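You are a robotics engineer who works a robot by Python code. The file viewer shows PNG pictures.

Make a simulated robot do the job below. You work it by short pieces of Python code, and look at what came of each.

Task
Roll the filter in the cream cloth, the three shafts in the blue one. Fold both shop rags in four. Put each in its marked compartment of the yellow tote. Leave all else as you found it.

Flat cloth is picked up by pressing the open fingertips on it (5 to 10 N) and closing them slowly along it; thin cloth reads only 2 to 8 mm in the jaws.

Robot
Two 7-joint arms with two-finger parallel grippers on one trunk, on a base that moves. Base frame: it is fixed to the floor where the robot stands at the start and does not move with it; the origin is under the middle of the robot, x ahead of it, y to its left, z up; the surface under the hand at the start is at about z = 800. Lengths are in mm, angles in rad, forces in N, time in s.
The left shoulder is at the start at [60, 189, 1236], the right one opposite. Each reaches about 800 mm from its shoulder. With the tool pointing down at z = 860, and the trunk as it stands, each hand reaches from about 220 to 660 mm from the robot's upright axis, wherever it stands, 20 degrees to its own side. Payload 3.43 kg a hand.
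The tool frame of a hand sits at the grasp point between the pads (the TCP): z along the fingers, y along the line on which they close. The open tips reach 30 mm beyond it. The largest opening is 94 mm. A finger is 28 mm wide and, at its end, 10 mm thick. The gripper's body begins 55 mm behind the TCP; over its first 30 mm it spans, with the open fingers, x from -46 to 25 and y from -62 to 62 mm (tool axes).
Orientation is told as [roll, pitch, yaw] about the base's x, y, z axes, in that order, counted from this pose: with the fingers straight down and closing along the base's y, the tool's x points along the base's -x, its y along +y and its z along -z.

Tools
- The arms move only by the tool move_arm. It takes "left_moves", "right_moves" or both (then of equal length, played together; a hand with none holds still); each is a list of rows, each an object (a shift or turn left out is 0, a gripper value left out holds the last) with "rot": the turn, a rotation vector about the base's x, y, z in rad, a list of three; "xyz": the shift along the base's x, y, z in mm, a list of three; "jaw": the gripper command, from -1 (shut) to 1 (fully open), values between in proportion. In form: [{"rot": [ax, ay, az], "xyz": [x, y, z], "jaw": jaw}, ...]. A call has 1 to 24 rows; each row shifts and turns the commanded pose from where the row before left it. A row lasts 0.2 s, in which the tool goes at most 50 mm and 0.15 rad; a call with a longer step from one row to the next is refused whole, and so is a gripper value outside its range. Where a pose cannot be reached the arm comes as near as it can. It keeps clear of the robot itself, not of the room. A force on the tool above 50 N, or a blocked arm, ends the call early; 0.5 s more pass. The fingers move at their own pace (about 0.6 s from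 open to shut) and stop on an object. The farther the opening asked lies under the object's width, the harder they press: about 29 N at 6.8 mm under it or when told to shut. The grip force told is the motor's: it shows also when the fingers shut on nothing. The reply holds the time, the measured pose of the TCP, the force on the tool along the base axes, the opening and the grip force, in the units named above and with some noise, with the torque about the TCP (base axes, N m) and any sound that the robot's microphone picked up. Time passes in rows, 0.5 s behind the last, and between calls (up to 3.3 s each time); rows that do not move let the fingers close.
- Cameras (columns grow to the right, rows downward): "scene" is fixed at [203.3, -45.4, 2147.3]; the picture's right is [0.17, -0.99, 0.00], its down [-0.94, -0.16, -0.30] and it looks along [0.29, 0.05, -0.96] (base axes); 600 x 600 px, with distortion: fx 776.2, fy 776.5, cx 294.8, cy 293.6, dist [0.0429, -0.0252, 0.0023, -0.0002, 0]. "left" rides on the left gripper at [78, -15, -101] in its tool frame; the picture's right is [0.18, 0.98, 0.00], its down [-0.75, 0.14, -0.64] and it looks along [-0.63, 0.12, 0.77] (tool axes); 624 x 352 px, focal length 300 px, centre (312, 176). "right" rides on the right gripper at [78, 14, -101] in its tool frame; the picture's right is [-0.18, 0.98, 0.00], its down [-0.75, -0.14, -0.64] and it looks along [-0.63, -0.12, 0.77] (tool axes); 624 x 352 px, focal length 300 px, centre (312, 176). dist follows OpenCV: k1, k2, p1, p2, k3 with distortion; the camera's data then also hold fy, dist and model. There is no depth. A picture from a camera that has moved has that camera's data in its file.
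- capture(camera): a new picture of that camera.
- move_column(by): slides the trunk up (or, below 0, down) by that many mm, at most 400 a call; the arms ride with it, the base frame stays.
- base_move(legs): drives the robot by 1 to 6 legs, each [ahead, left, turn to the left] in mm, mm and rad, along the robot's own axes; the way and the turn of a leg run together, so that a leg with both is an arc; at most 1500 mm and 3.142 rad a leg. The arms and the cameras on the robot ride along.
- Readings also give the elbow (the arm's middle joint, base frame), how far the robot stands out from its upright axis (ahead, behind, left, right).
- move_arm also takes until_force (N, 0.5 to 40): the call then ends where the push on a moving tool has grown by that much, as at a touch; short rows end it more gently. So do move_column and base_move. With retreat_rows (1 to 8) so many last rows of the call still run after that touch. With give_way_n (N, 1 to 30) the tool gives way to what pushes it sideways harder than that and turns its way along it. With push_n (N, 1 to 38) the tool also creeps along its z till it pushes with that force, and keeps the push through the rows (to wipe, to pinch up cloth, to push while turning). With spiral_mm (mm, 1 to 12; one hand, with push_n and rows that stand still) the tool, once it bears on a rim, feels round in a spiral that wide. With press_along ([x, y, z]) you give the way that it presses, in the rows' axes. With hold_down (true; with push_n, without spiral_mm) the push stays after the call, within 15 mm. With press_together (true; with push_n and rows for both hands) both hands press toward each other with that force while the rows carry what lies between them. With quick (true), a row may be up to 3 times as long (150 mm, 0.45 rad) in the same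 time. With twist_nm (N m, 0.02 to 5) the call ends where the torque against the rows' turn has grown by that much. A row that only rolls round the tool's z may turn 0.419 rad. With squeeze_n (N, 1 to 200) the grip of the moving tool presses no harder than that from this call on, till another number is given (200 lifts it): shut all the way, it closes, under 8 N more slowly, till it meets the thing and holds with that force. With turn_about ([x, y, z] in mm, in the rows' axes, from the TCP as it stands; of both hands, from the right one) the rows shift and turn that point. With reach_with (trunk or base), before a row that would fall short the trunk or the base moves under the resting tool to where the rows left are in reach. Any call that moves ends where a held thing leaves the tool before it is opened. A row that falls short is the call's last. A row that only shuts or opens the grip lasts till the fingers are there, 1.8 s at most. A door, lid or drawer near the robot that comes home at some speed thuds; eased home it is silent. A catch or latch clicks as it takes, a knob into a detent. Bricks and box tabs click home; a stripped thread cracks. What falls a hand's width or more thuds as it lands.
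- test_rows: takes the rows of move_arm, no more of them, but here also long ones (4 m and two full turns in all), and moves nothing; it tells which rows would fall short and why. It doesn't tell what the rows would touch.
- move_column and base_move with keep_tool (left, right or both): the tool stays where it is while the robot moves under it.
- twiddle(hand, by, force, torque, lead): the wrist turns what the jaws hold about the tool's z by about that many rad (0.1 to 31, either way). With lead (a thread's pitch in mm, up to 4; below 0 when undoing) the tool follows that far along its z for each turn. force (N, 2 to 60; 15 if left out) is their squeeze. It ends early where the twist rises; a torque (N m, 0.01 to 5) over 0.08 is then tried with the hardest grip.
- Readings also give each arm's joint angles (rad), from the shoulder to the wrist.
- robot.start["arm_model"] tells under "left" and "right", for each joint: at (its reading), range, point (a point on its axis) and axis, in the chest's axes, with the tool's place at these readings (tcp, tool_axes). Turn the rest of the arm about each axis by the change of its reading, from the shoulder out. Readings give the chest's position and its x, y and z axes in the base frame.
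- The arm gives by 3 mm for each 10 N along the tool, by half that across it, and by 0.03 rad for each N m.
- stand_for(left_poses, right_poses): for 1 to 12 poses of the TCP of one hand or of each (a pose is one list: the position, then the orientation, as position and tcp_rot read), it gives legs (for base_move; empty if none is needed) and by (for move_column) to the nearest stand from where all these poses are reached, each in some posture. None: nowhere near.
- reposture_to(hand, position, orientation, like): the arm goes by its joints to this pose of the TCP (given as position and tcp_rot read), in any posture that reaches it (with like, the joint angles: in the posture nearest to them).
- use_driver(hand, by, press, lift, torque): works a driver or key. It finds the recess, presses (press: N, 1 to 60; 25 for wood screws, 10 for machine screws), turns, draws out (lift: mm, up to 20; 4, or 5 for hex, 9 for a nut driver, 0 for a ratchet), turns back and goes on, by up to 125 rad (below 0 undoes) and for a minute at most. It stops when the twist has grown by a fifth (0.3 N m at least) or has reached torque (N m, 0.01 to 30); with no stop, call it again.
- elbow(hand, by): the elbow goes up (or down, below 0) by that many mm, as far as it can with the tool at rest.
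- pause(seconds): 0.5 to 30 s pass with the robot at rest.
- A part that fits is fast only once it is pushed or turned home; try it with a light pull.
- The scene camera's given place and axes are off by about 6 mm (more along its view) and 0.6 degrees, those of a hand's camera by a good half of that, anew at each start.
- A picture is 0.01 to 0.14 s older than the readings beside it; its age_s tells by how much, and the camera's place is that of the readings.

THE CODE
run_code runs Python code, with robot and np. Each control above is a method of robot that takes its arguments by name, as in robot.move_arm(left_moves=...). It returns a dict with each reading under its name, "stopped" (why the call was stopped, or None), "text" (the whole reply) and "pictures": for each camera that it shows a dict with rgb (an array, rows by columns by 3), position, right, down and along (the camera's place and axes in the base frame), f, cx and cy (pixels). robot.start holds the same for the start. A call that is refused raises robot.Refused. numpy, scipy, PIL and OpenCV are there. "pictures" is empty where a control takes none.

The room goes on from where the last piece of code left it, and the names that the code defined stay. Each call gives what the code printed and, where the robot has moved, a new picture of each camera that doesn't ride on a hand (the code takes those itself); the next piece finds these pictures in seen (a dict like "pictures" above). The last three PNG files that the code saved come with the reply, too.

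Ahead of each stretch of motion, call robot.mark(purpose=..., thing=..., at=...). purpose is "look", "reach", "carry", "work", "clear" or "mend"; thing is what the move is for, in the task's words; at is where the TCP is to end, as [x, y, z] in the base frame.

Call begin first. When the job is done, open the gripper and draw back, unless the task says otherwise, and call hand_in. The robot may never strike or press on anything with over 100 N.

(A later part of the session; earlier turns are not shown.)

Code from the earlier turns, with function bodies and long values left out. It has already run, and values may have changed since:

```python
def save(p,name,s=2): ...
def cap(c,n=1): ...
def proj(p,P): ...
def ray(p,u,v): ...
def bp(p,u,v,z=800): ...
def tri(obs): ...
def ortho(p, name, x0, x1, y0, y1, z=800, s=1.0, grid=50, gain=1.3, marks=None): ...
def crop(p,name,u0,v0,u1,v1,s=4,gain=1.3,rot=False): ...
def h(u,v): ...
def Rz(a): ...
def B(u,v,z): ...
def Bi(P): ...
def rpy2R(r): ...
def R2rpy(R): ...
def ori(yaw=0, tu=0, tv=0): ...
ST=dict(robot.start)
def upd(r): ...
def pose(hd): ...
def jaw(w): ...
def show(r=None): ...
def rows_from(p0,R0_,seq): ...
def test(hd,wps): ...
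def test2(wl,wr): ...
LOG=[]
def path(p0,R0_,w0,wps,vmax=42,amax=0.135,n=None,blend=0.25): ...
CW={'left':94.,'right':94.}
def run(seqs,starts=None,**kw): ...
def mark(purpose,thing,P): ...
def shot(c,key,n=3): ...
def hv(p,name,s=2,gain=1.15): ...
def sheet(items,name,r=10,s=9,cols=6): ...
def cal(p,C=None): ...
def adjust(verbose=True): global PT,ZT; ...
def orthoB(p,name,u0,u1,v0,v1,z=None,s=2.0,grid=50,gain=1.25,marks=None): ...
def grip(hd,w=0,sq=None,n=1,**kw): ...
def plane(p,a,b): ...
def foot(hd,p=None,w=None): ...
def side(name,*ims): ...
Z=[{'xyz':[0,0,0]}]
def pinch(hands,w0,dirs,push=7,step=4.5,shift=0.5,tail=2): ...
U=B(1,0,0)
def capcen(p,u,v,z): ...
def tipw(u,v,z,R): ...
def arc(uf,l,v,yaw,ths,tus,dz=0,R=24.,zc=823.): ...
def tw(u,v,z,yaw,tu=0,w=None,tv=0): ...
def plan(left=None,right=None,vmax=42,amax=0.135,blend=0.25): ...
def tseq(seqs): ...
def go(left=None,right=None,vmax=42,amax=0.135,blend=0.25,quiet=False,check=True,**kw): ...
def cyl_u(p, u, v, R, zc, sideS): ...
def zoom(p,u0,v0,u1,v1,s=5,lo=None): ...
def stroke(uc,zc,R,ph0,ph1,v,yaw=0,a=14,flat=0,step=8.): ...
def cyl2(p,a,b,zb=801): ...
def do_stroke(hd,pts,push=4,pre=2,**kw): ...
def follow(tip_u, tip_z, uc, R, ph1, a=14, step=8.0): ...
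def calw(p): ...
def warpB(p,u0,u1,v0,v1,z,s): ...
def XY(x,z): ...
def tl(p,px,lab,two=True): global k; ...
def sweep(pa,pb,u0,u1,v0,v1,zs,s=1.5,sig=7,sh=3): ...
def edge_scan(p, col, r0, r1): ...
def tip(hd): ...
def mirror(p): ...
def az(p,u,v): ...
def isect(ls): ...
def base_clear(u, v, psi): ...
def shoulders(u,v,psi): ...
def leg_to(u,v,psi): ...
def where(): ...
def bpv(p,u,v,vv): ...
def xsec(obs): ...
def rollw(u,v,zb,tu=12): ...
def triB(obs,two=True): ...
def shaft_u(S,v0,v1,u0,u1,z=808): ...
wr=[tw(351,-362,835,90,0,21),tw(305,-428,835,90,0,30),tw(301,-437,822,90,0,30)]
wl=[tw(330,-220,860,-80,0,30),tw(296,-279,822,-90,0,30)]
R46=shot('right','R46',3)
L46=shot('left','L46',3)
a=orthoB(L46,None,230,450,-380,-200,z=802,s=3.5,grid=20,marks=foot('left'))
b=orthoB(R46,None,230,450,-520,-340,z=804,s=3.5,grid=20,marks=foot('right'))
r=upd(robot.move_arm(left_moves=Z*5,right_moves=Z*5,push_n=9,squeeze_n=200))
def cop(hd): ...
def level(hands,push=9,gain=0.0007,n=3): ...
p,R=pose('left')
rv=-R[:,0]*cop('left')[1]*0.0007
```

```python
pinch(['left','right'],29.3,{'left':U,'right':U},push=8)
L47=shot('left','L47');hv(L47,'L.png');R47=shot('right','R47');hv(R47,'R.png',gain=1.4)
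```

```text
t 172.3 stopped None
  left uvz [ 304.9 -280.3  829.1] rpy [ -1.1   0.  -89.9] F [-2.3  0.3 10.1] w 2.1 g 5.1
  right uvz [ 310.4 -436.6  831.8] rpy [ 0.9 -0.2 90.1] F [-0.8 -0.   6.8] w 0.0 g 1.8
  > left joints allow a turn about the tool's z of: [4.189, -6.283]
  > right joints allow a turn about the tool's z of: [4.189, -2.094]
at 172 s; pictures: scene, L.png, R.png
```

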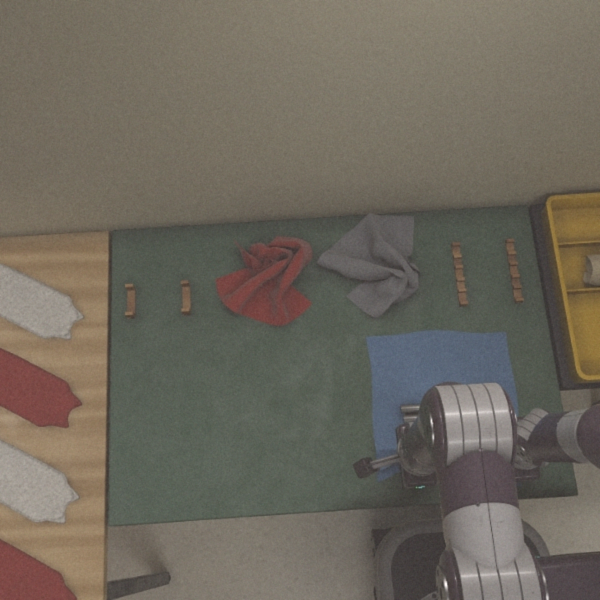

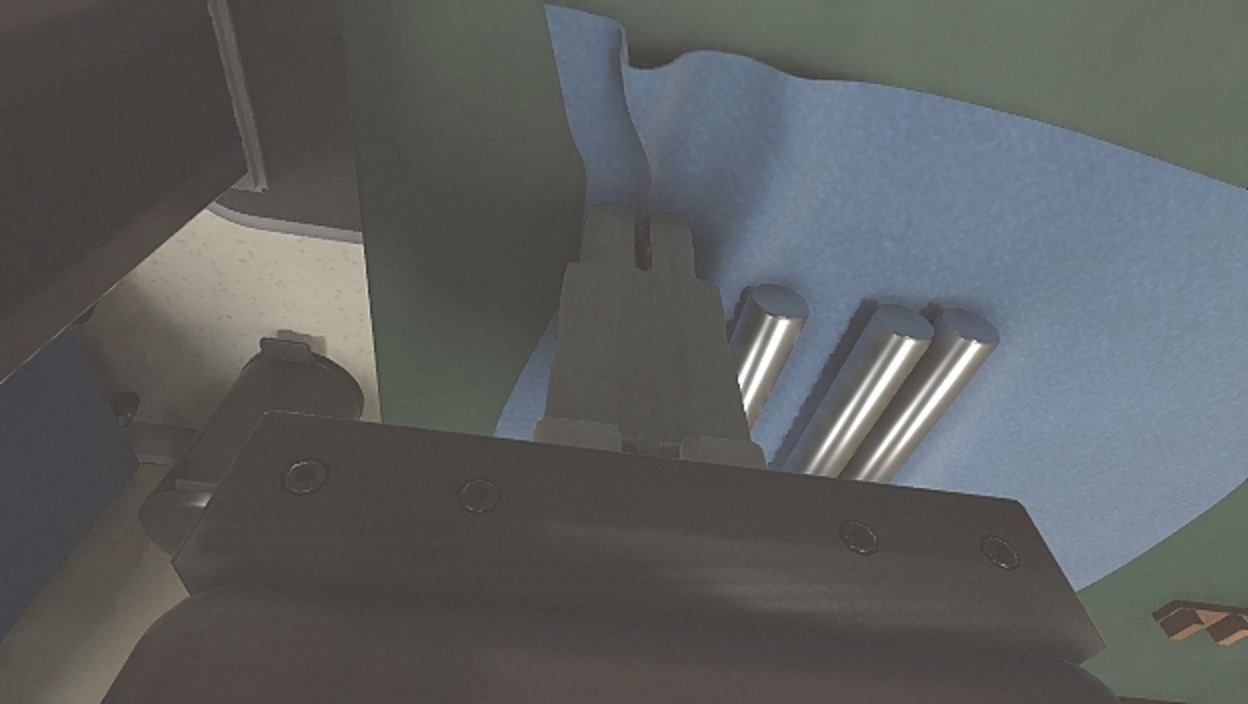

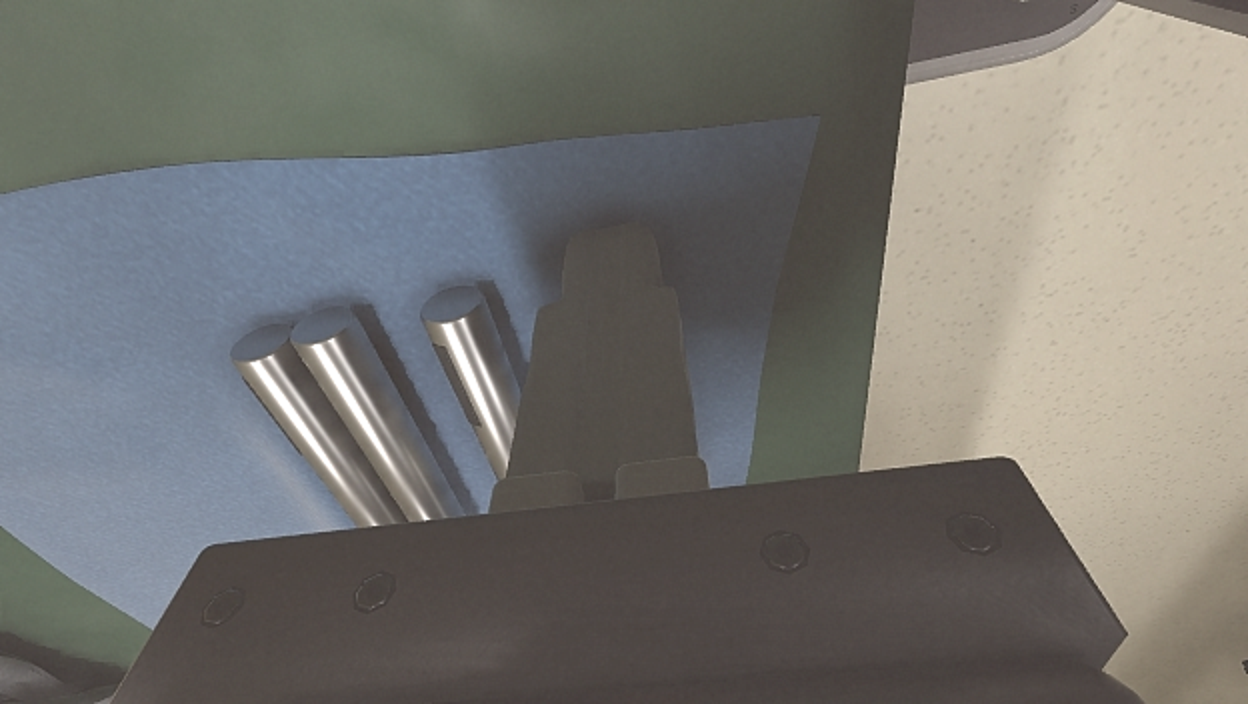

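```python
print([Bi(bp(cal(R47),*h(*x),802)).round() for x in((820,115),(790,230),(765,340),(752,440))])
mark('mend','blue cloth',tw(310,-436,802,90)[0])
e=Bi(bp(cal(R47),*h(780,265),802))[0];print(e)
go(right=[tw(309,-436,808,90,0,6),tw(e+10+17,-436,808,90,0.1,34),tw(e+10+17,-436,804.5,90,0.1,34)],vmax=6,quiet=True)
r=upd(robot.move_arm(right_moves=Z*4,push_n=8));show(r);print(cop('right'))
R48=shot('right','R48');hv(R48,'R0.png',gain=1.4)
```

```text
[array([ 263., -467.,  802.]), array([ 269., -441.,  802.]), array([ 276., -409.,  802.]), array([ 281., -371.,  802.])]
271.3823718309998
t 174.7 stopped None
  left uvz [ 305.5 -280.1  829.1] rpy [ -1.    0.  -89.9] F [-2.3 -0.8 13.9] w 2.1 g 5.0
  right uvz [ 299.3 -436.1  831.7] rpy [-0.2  0.1 90. ] F [ 0.9 -0.5  8.9] w 33.8 g 0.0
  > right joints allow a turn about the tool's z of: [3.665, -2.269]
(np.float64(0.8), np.float64(16.5), np.float64(8.9))
at 175 s; pictures: scene, R0.png
```

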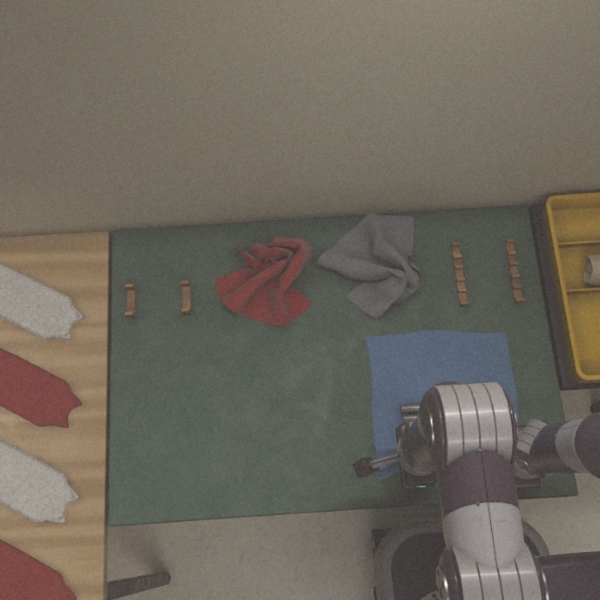

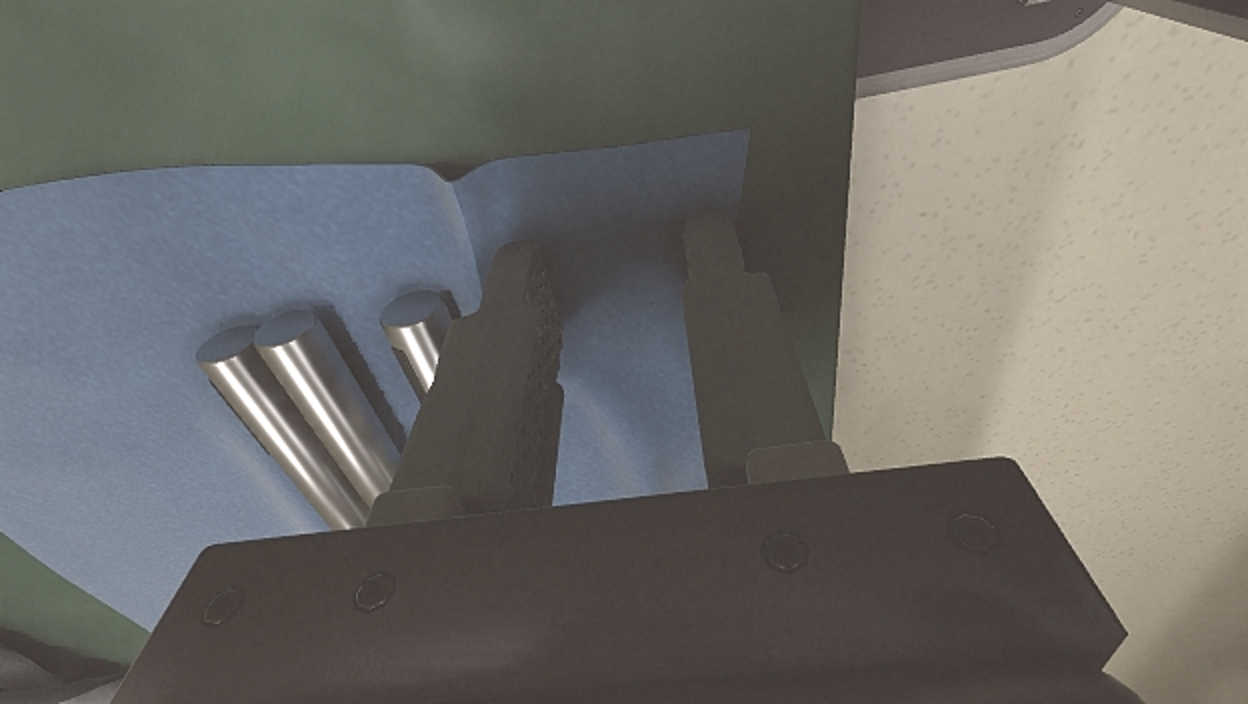

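```python
pinch(['right'],33.8,{'right':U},push=8,step=4.2)
R48=shot('right','R48');hv(R48,'R0.png',gain=1.4)
```

```text
t 177.1 stopped None
  left uvz [ 305.5 -280.1  829.1] rpy [ -1.    0.  -89.9] F [-1.1 -0.9  8.1] w 2.1 g 5.4
  right uvz [ 314.8 -436.   831.9] rpy [ 0.   0.1 89.9] F [-0.7  0.6  7.7] w 6.0 g 20.0
  > right joints allow a turn about the tool's z of: [3.84, -2.094]
at 177 s; pictures: scene, R0.png
```

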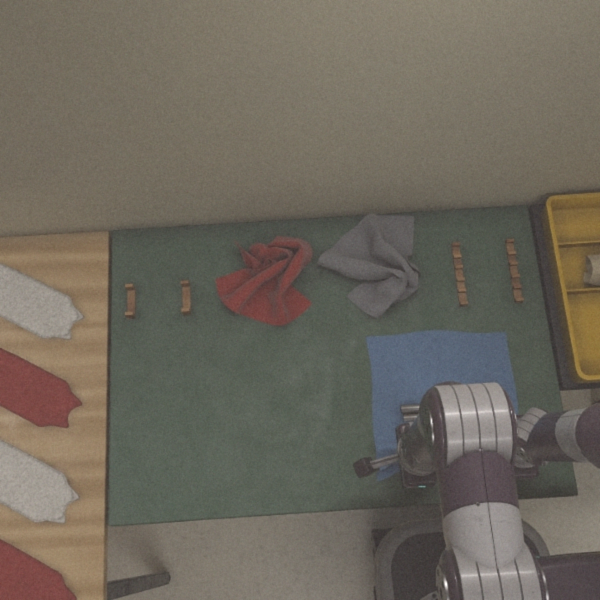

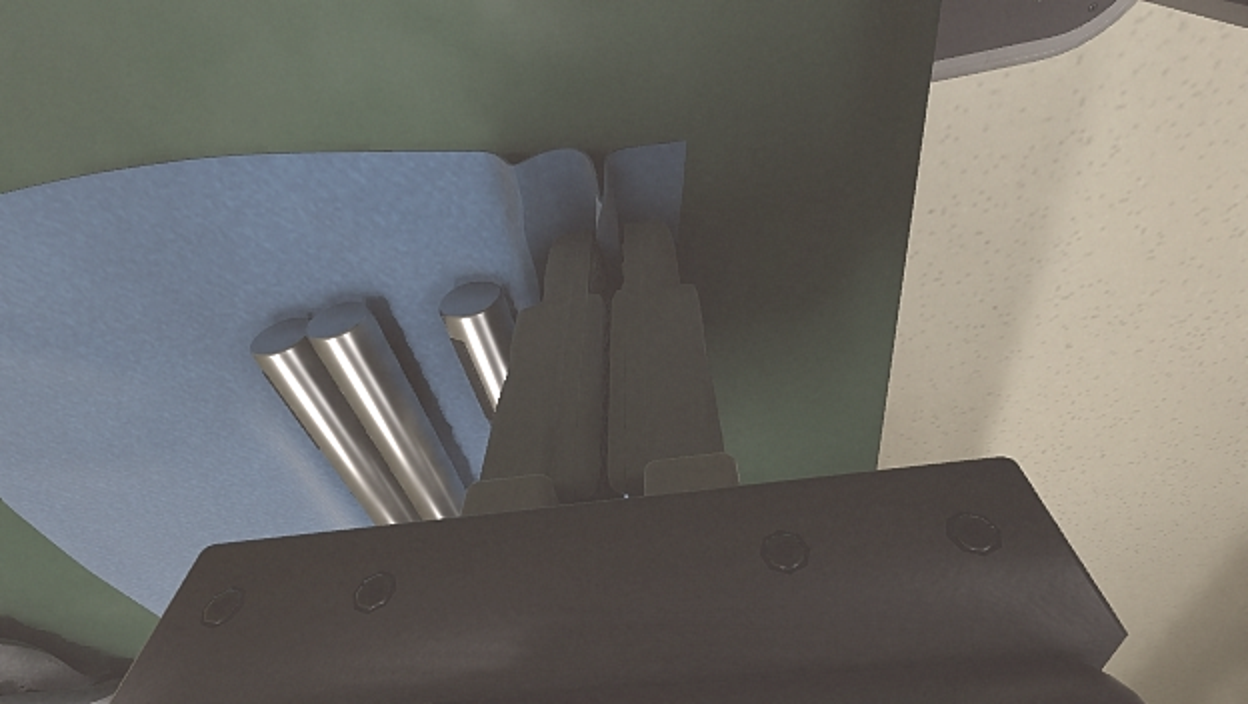

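```python
print([capcen(R48,*x,811) for x in((470,299),(337,321),(281,336))],[capcen(L47,*x,808.5) for x in((780,300),(903,322),(970,326))])
pp=[(306,808),(314,824),(332,832),(350,828),(372,825),(391,823)]
wl=[tw(u,-280,z,-90) for u,z in pp];wr=[tw(u+9.5,-436,z+2.7,90) for u,z in pp]
mark('work','blue cloth',(wl[-1][0]+wr[-1][0])/2)
go(left=wl,right=wr,vmax=9)
print(ST['left_joint angles'],ST['right_joint angles'])
L49=shot('left','L49');hv(L49,'L.png');R49=shot('right','R49');hv(R49,'R.png',gain=1.4)
```

```text
[array([ 350. , -441.4,  811. ]), array([ 383.8, -441. ,  811. ]), array([ 399.6, -439.2,  811. ])] [array([ 341.4, -279.1,  808.5]), array([ 373.7, -279.4,  808.5]), array([ 390.6, -277.2,  808.5])]
t 180.1 stopped None
  left uvz [ 391.8 -279.3  850.6] rpy [  0.2  -0.1 -89.9] F [-0.2 -0.1 -0.1] w 2.1 g 4.8
  right uvz [ 400.5 -436.5  852.6] rpy [-0.5  0.3 89.9] F [0.2 0.4 0.5] w 2.1 g 28.9
  > left joints allow a turn about the tool's z of: [1.396, -4.538]
  > right joints allow a turn about the tool's z of: [3.84, -1.92]
[-0.019, 0.553, 0.682, 1.714, 0.009, 0.187, -1.578] [-0.569, 0.672, 0.628, 1.44, -0.024, 0.394, -0.96]
at 180 s; pictures: scene, L.png, R.png
```

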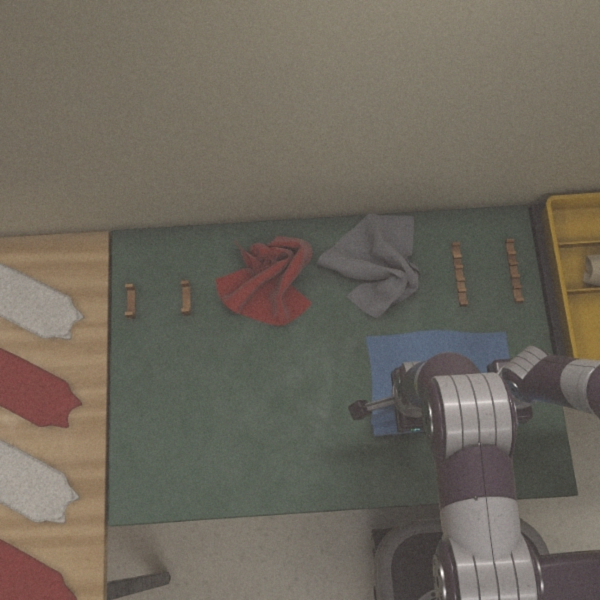

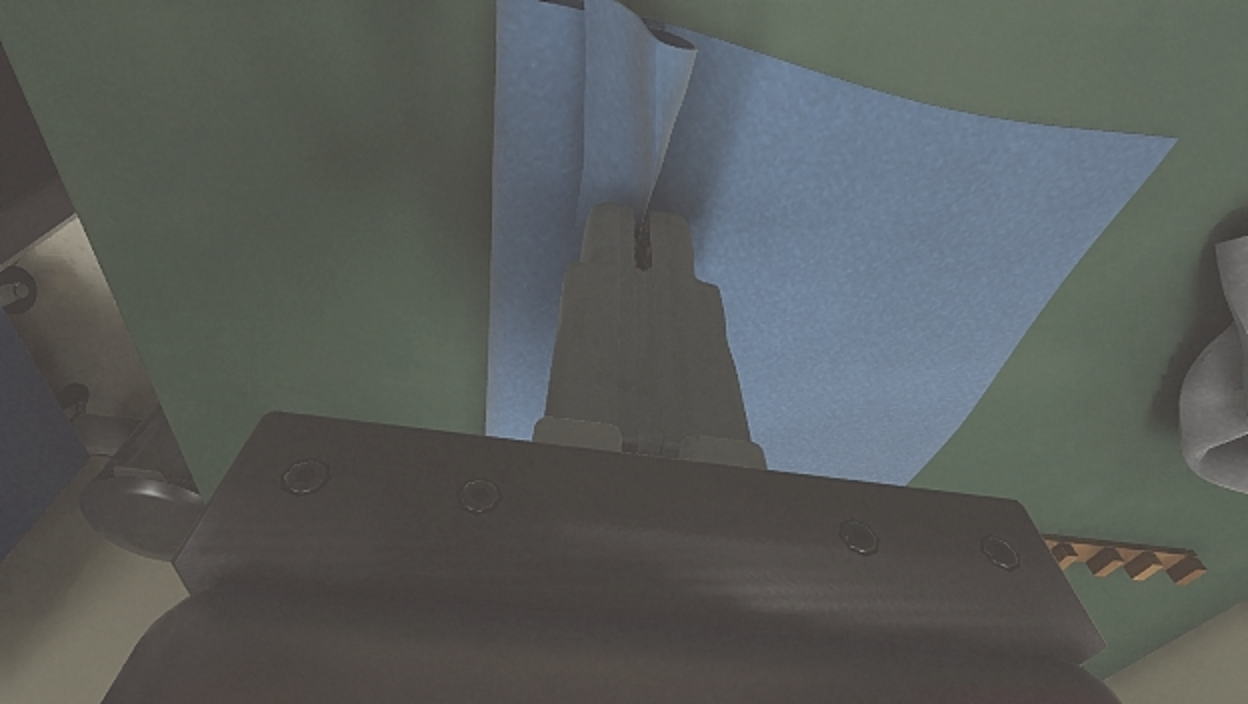

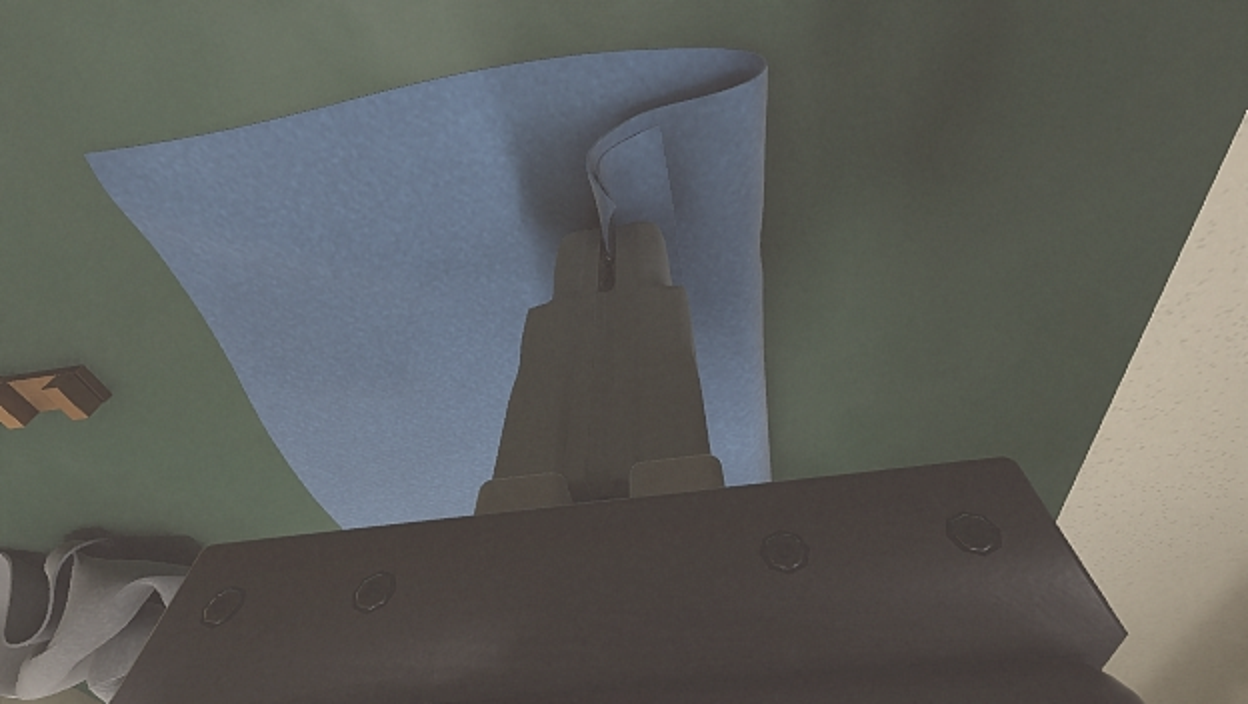

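```python
print([cyl_u(L49,*x,8.8,808.5,1) for x in((491,250),(486,420))],[cyl_u(R49,*x,8.8,811,1) for x in((761,270),(770,470))])
print('far edge L',[Bi(bp(cal(L49),*h(*x),800)).round() for x in((1176,139),(1060,283),(1000,372),(940,452))],'R',[Bi(bp(cal(R49),*h(*x),802.5)).round() for x in((85,154),(180,278),(230,360),(300,478))])
```

```text
[(np.float64(364.4), np.float64(-291.0)), (np.float64(365.6), np.float64(-360.0))] [(np.float64(374.4), np.float64(-425.0)), (np.float64(374.4), np.float64(-343.0))]
far edge L [array([ 524., -232.,  800.]), array([ 523., -277.,  800.]), array([ 526., -313.,  800.]), array([ 528., -355.,  800.])] R [array([ 530., -482.,  802.]), array([ 529., -446.,  802.]), array([ 533., -415.,  802.]), array([ 540., -357.,  802.])]
at 180 s; pictures: none, as the robot has not moved
```

```python
CW['left']=2;CW['right']=2
pp=[(397,821,14),(408,820,28),(425,815,33),(440,810,33),(470,818,33),(496,818,33)]
wl=[tw(u,-280,z,-90,0,w) for u,z,w in pp];wr=[tw(u+9.5-(2.5 if u>450 else 0),-436,z+2.3,90,0,w) for u,z,w in pp]
mark('reach','blue cloth',(wl[-1][0]+wr[-1][0])/2)
go(left=wl,right=wr,vmax=11)
R50=shot('right','R50',3);L50=shot('left','L50',3)
a=orthoB(L50,None,340,560,-380,-200,z=800,s=3.5,grid=20,marks=foot('left'))
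b=orthoB(R50,None,340,560,-520,-340,z=802.5,s=3.5,grid=20,marks=foot('right'))
side('o.png',a,b);hv(L50,'L.png');hv(R50,'R.png',gain=1.4)
```

```text
t 182.8 stopped None
  left uvz [ 495.8 -280.2  848.1] rpy [ -0.3   0.1 -89.9] F [-0.1  0.  -0.1] w 34.3 g 0.1
  right uvz [ 503.7 -435.5  850.4] rpy [ 0.3 -0.  90.1] F [0.7 0.2 0.4] w 34.1 g 0.0
  > left joints allow a turn about the tool's z of: [1.396, -4.538]
  > right joints allow a turn about the tool's z of: [4.014, -1.745]
at 183 s; pictures: scene, o.png, L.png, R.png
```

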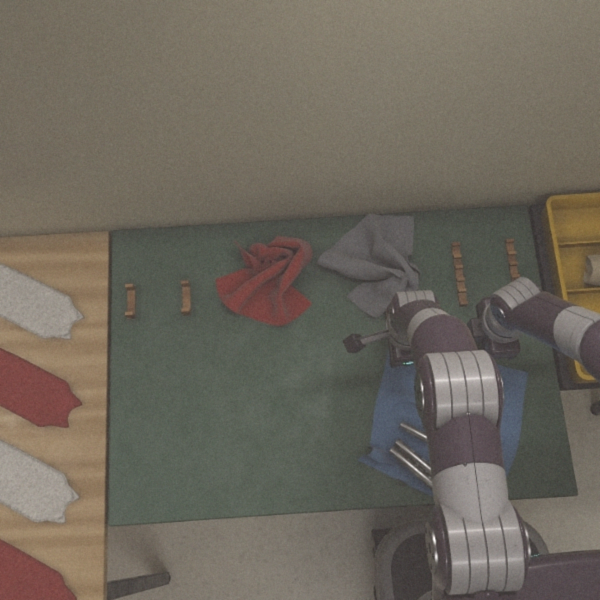

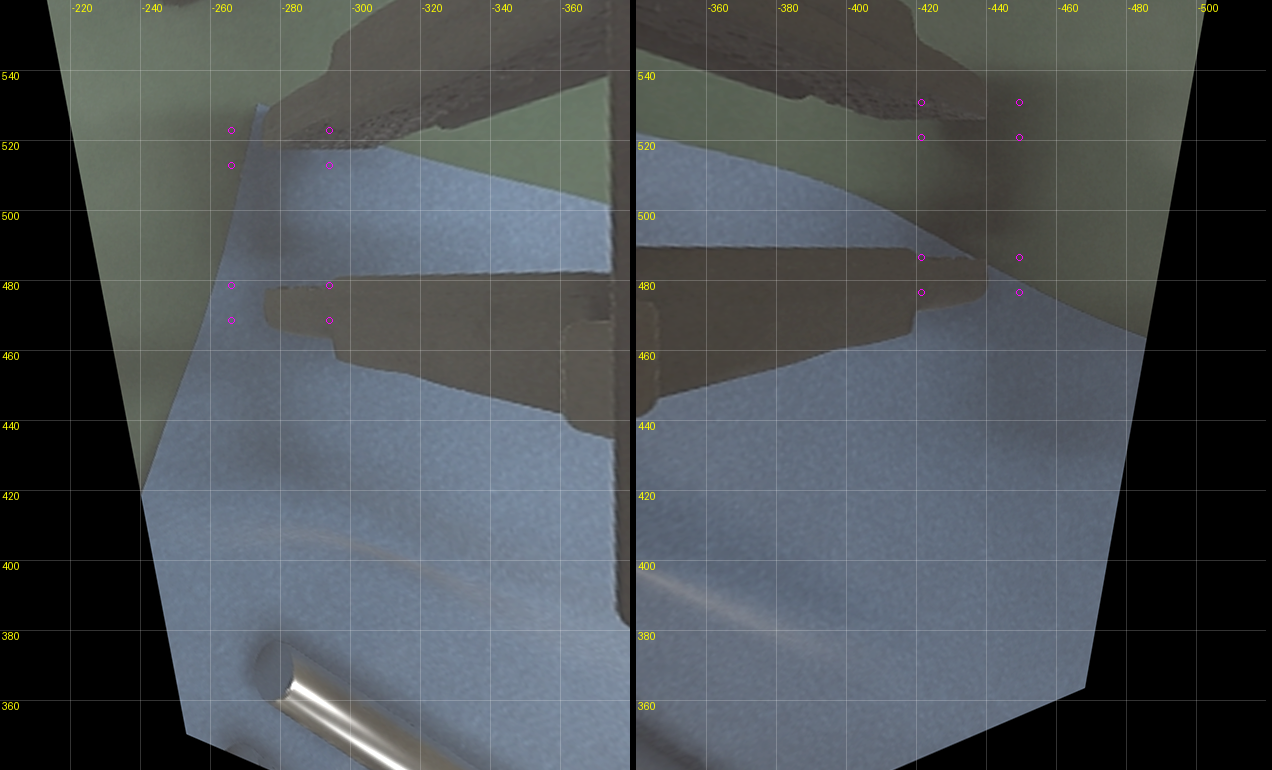

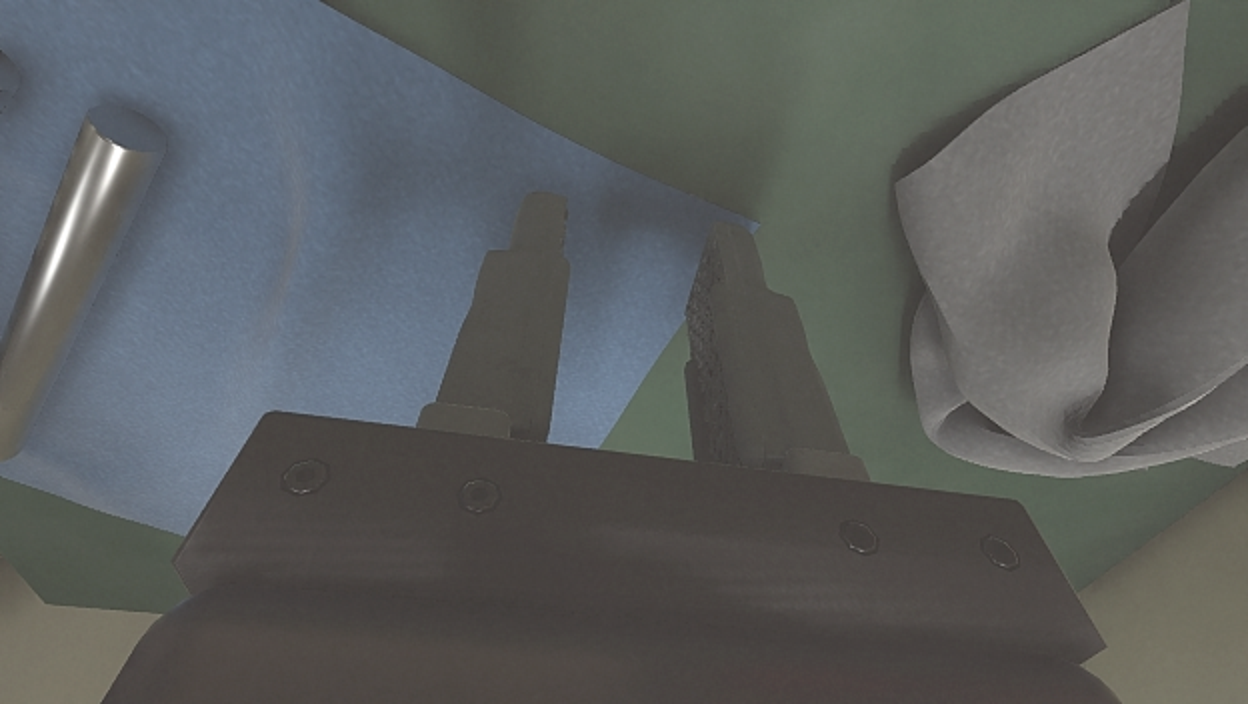

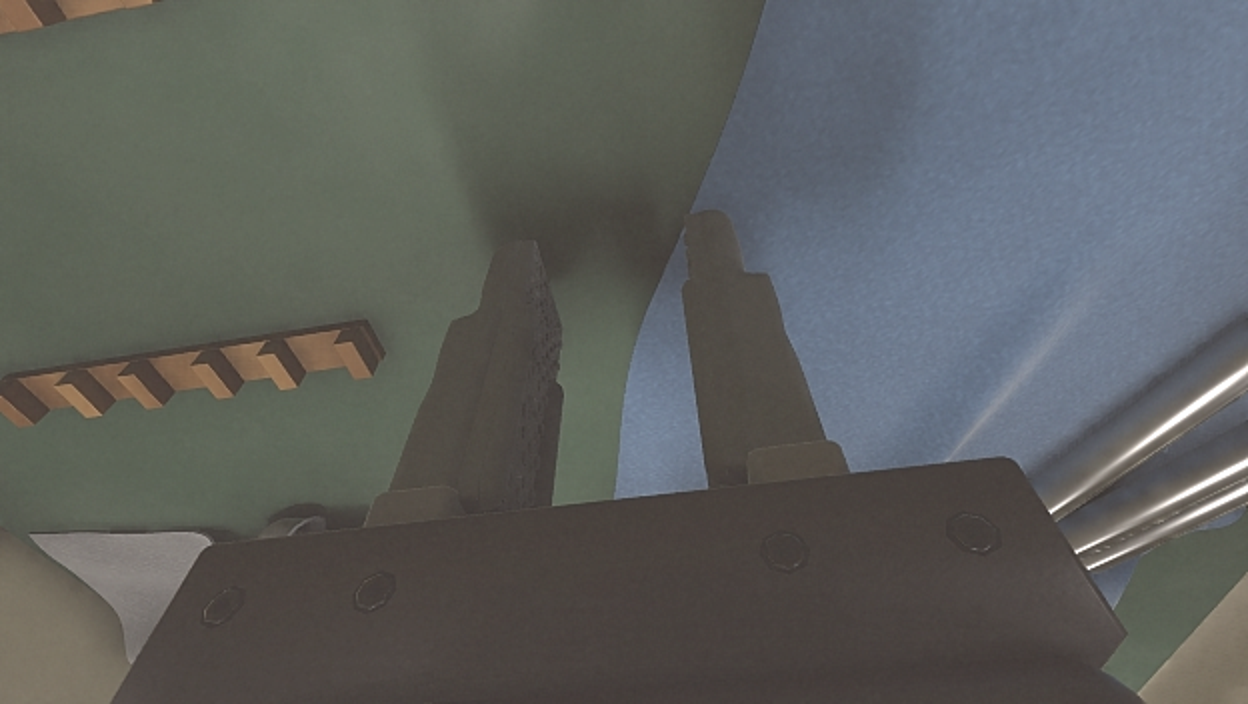

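```python
print(LOG[-1][-900:])
S11=shot('scene','S11',8)
orthoB(S11,'o.png',180,560,-600,-170,z=806,s=2.6,grid=25)
R51=shot('right','R51',3);L51=shot('left','L51',3)
print(np.abs(L51['rgb'].astype(int)-L50['rgb']).mean())
a=orthoB(L51,None,200,460,-560,-200,z=808,s=2,grid=20)
b=orthoB(R51,None,200,460,-460,-160,z=810,s=2,grid=20)
side('o2.png',a,b)
```

```text
002, -1.335]
left_force: [-0.1, 0.0, -0.1]
left_moment: [0.0, 0.01, 0.02]
left_width: 34.3
left_finger_force: 0.1
left_joint angles: [-0.023, 0.819, 0.487, 1.347, -0.005, 0.489, -1.559]
left_elbow: [393.1, -194.2, 1278.2]
right_position: [591.2, -306.4, 850.4]
right_tcp_rot: [0.005, 0.0, 1.808]
right_force: [0.6, 0.4, 0.4]
right_moment: [-0.06, 0.07, -0.01]
right_width: 34.1
right_finger_force: 0.0
right_joint angles: [-0.45, 0.967, 0.421, 1.079, 0.003, 0.679, -1.108]
right_elbow: [440.0, -433.9, 1245.9]
left joints allow a turn about the tool's z of: [1.396, -4.538]
right joints allow a turn about the tool's z of: [4.014, -1.745]
trunk travel left (down, up): [-739.0, 251.0]
robot x, y, heading: [113.5, -454.5, 0.255]
stands out: [550.0, 240.0, 280.0, 280.0]
chest position: [113.5, -453.9, 1160.7]
chest axes: [[0.9684, 0.2493, -0.0024], [-0.2493, 0.9684, -0.0007], [0.0022, 0.0012, 1.0]]
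0.838605405011655
at 183 s; pictures: o.png, o2.png
```

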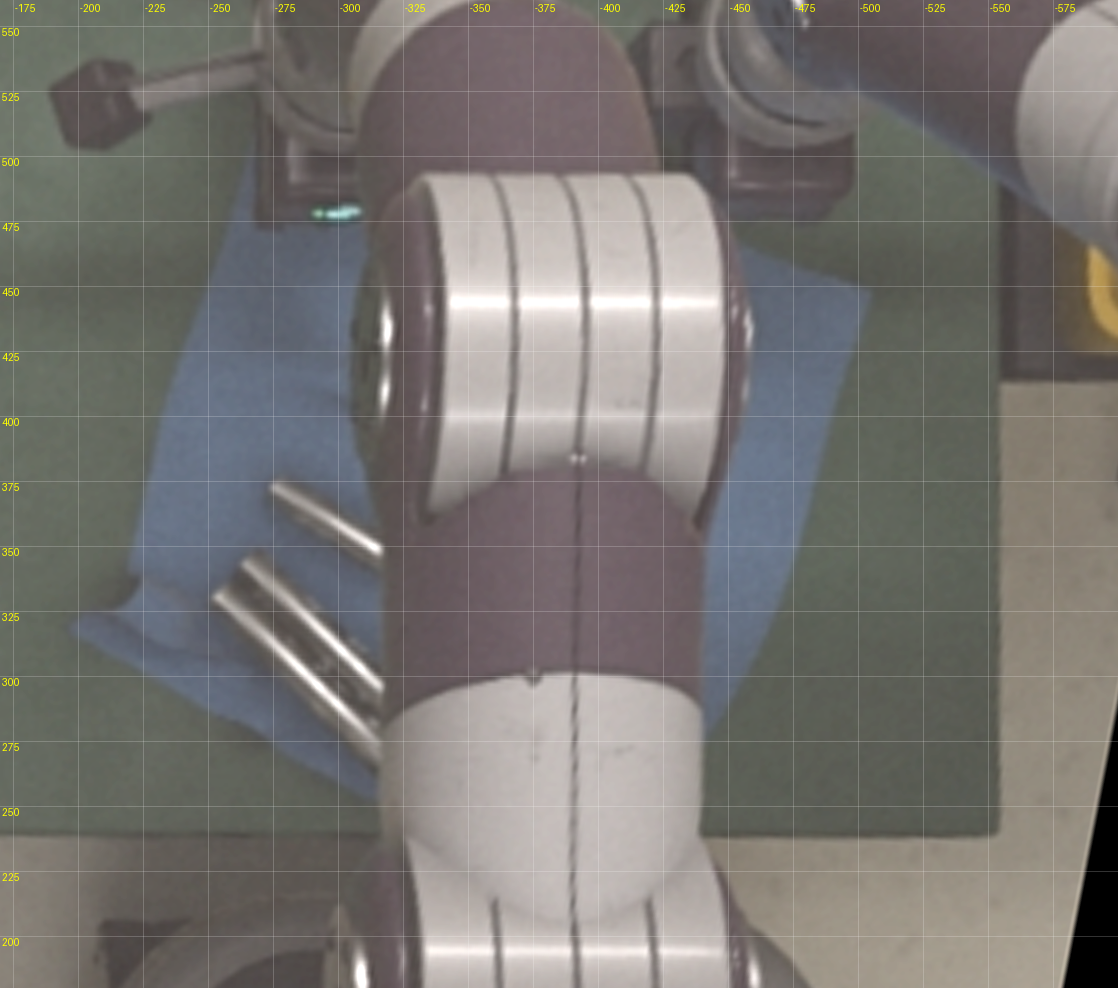

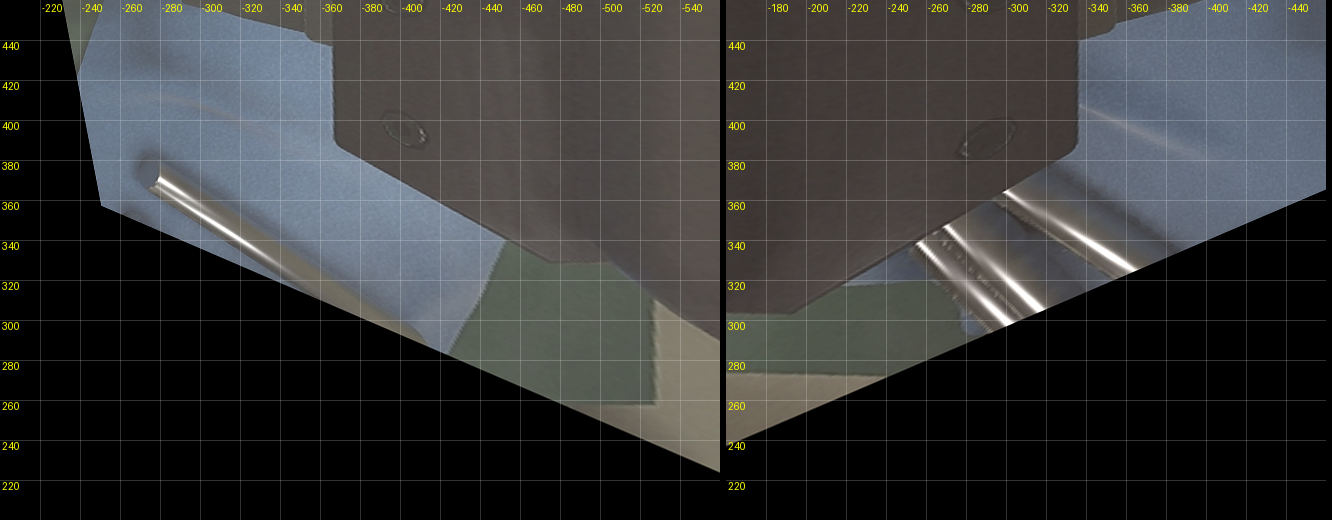

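```python
wl=[tw(490,-280,850,-92,0,40),tw(300,-298,868,-133,0,62)]
wr=[tw(500,-445,860,90,0,34),tw(470,-520,900,80,0,34)]
mark('mend','shafts',tw(281,-317,803,-133)[0])
go(left=wl,right=wr,vmax=30)
print(ST['left_joint angles'])
L52=shot('left','L52',5);hv(L52,'L.png');R52=shot('right','R52',5);hv(R52,'R.png',gain=1.4)
orthoB(L52,'o.png',180,420,-480,-200,z=808,s=4,grid=20,marks=foot('left'))
```

```text
t 185.5 stopped None
  left uvz [ 300.2 -298.4  897.7] rpy [   0.3    0.  -133.3] F [-0.3 -0.  -0.1] w 63.2 g 0.0
  right uvz [ 469.9 -520.1  930. ] rpy [-0.2 -0.2 79.8] F [0.8 0.3 0.4] w 34.1 g 0.0
  > left joints allow a turn about the tool's z of: [3.491, -6.283]
  > right joints allow a turn about the tool's z of: [4.014, -1.92]
[-0.098, 0.234, 0.81, 2.047, 0.058, 0.044, -2.302]
at 185 s; pictures: scene, L.png, R.png, o.png
```

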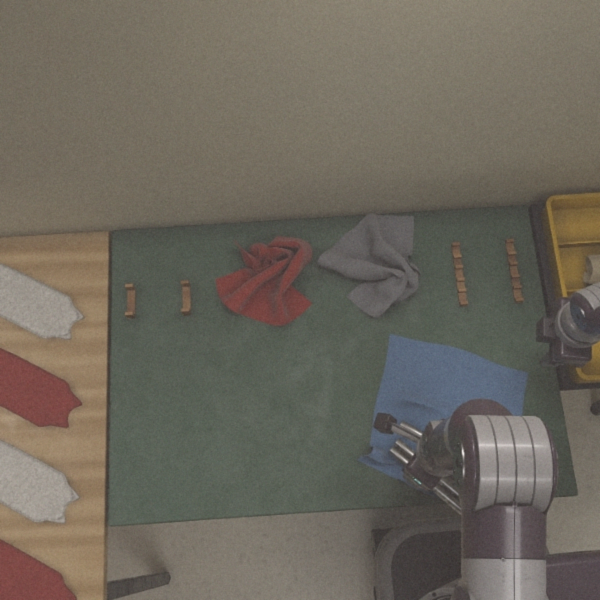

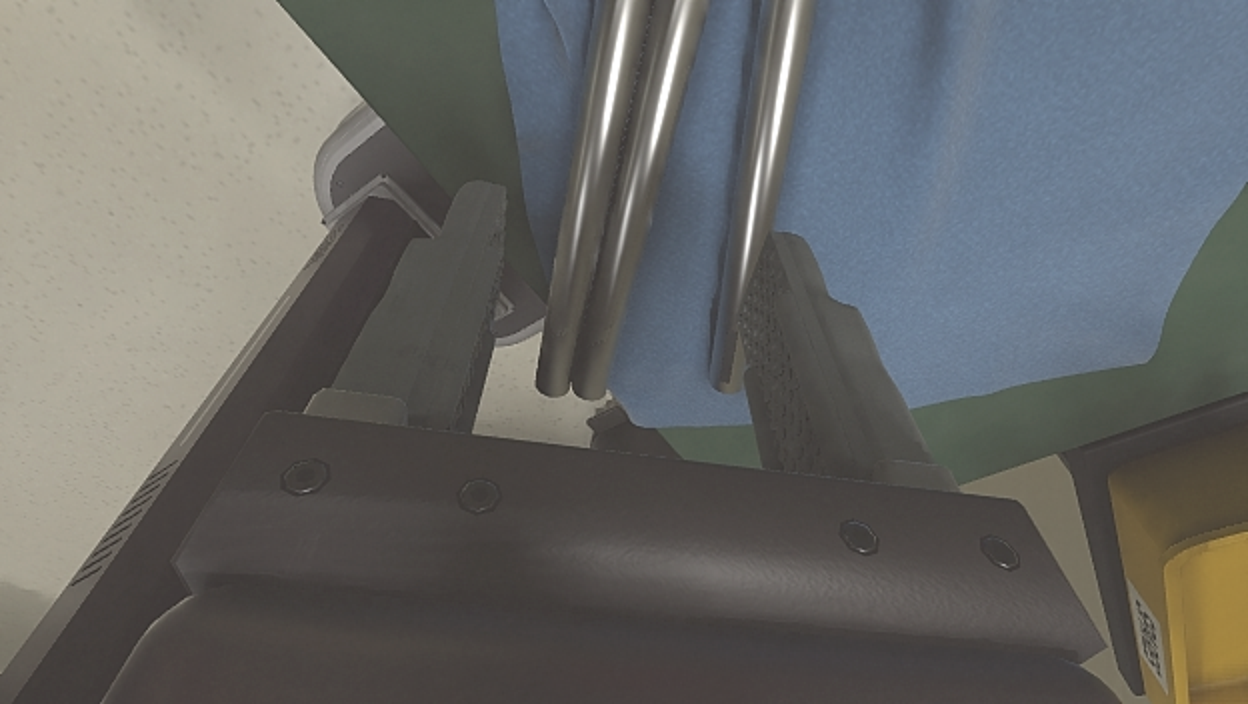

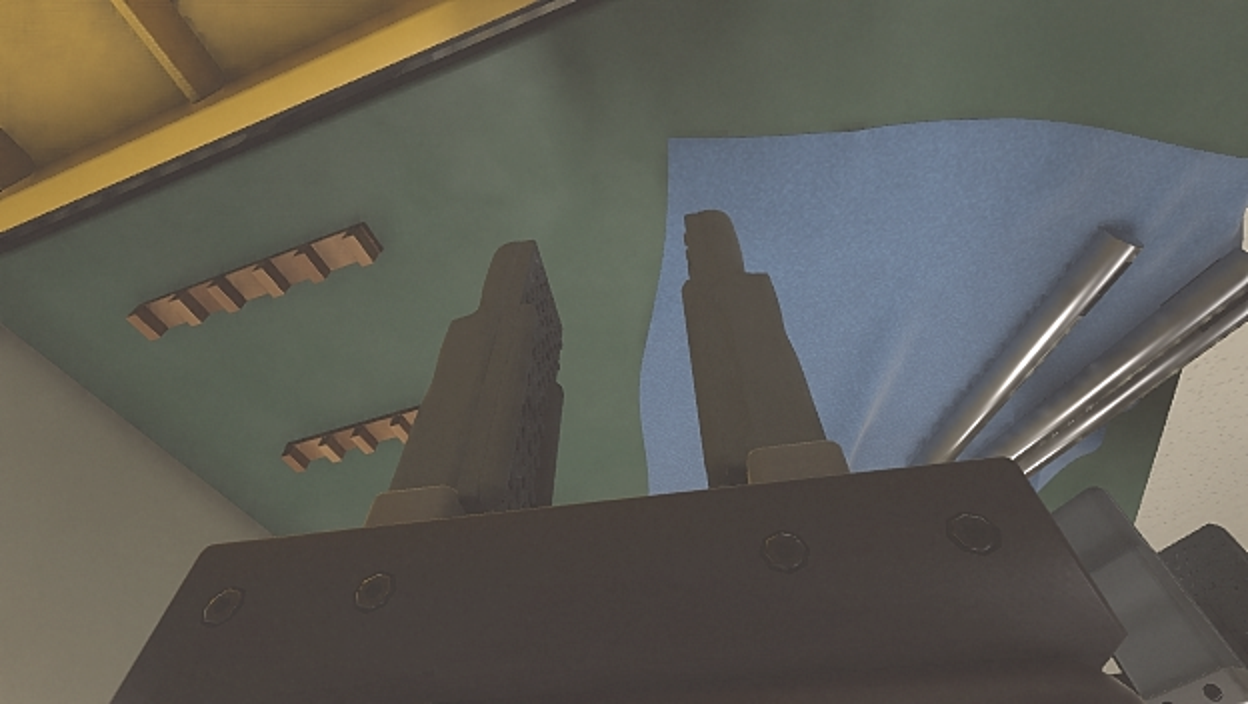

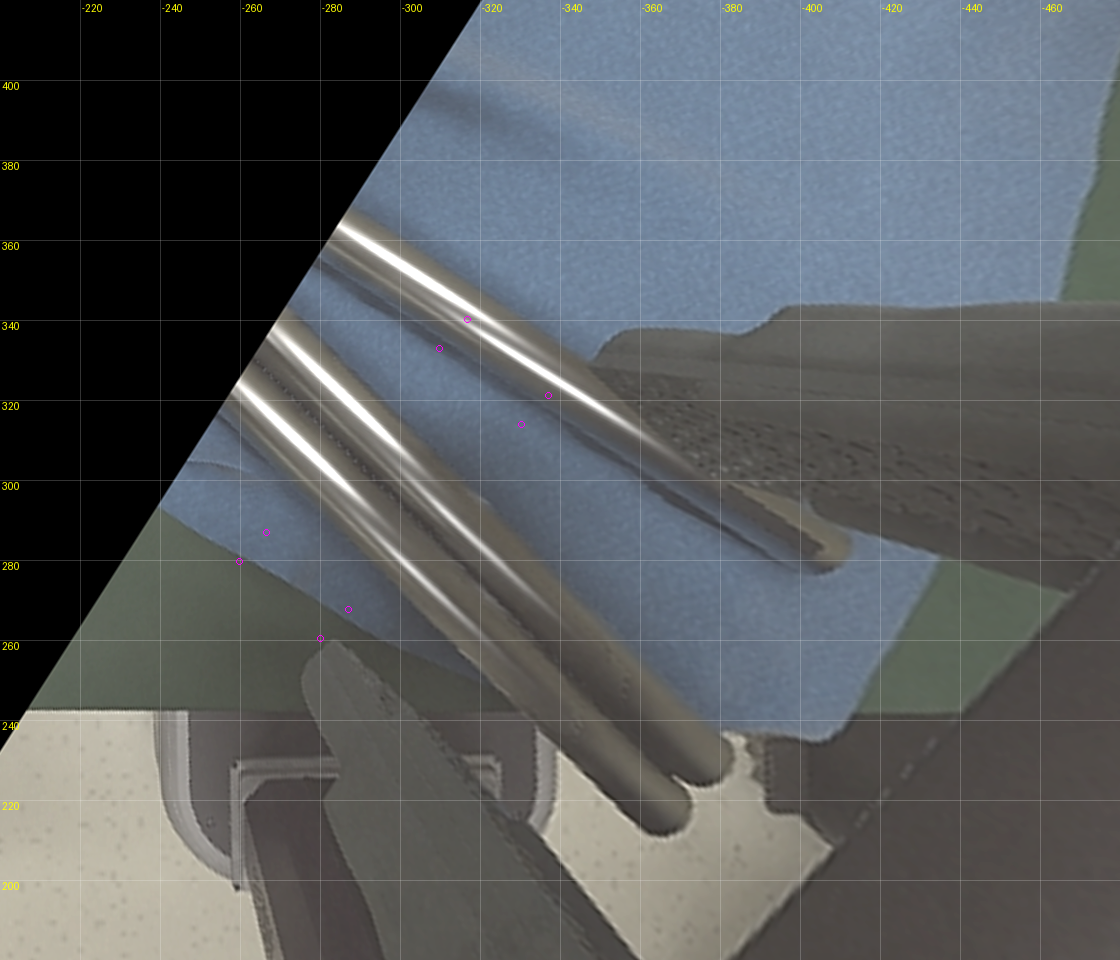

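```python
S12=shot('scene','S12',6)
print('FR',Bi(bp(cal(L52),*h(1152,362),800)).round(),Bi(bp(cal(R52),*h(668,137),802.5)).round(),Bi(bp(cal(S12),528,373,800)).round(),'FL',Bi(bp(cal(S12),391,336,800)).round(),Bi(bp(cal(L50),*h(760,225),800)).round())
go(left=[tw(284,-312,835,-135,0,48),tw(282.5,-313,804,-135,0,46)],vmax=20)
L53=shot('left','L53',3);hv(L53,'L0.png')
```

```text
FR [ 443. -503.  800.] [ 455. -514.  802.] [ 448. -507.  800.] FL [ 530. -276.  800.] [ 531. -274.  800.]
t 188.0 stopped None
  left uvz [ 283.1 -312.5  833.6] rpy [-2.000e-01 -1.000e-01 -1.347e+02] F [-0.4  0.1 -0.1] w 45.2 g 0.0
  right uvz [ 469.9 -520.2  929.9] rpy [-0.2 -0.2 79.9] F [0.7 0.  0.2] w 34.1 g 0.0
  > left joints allow a turn about the tool's z of: [3.665, -6.283]
at 188 s; pictures: scene, L0.png
```

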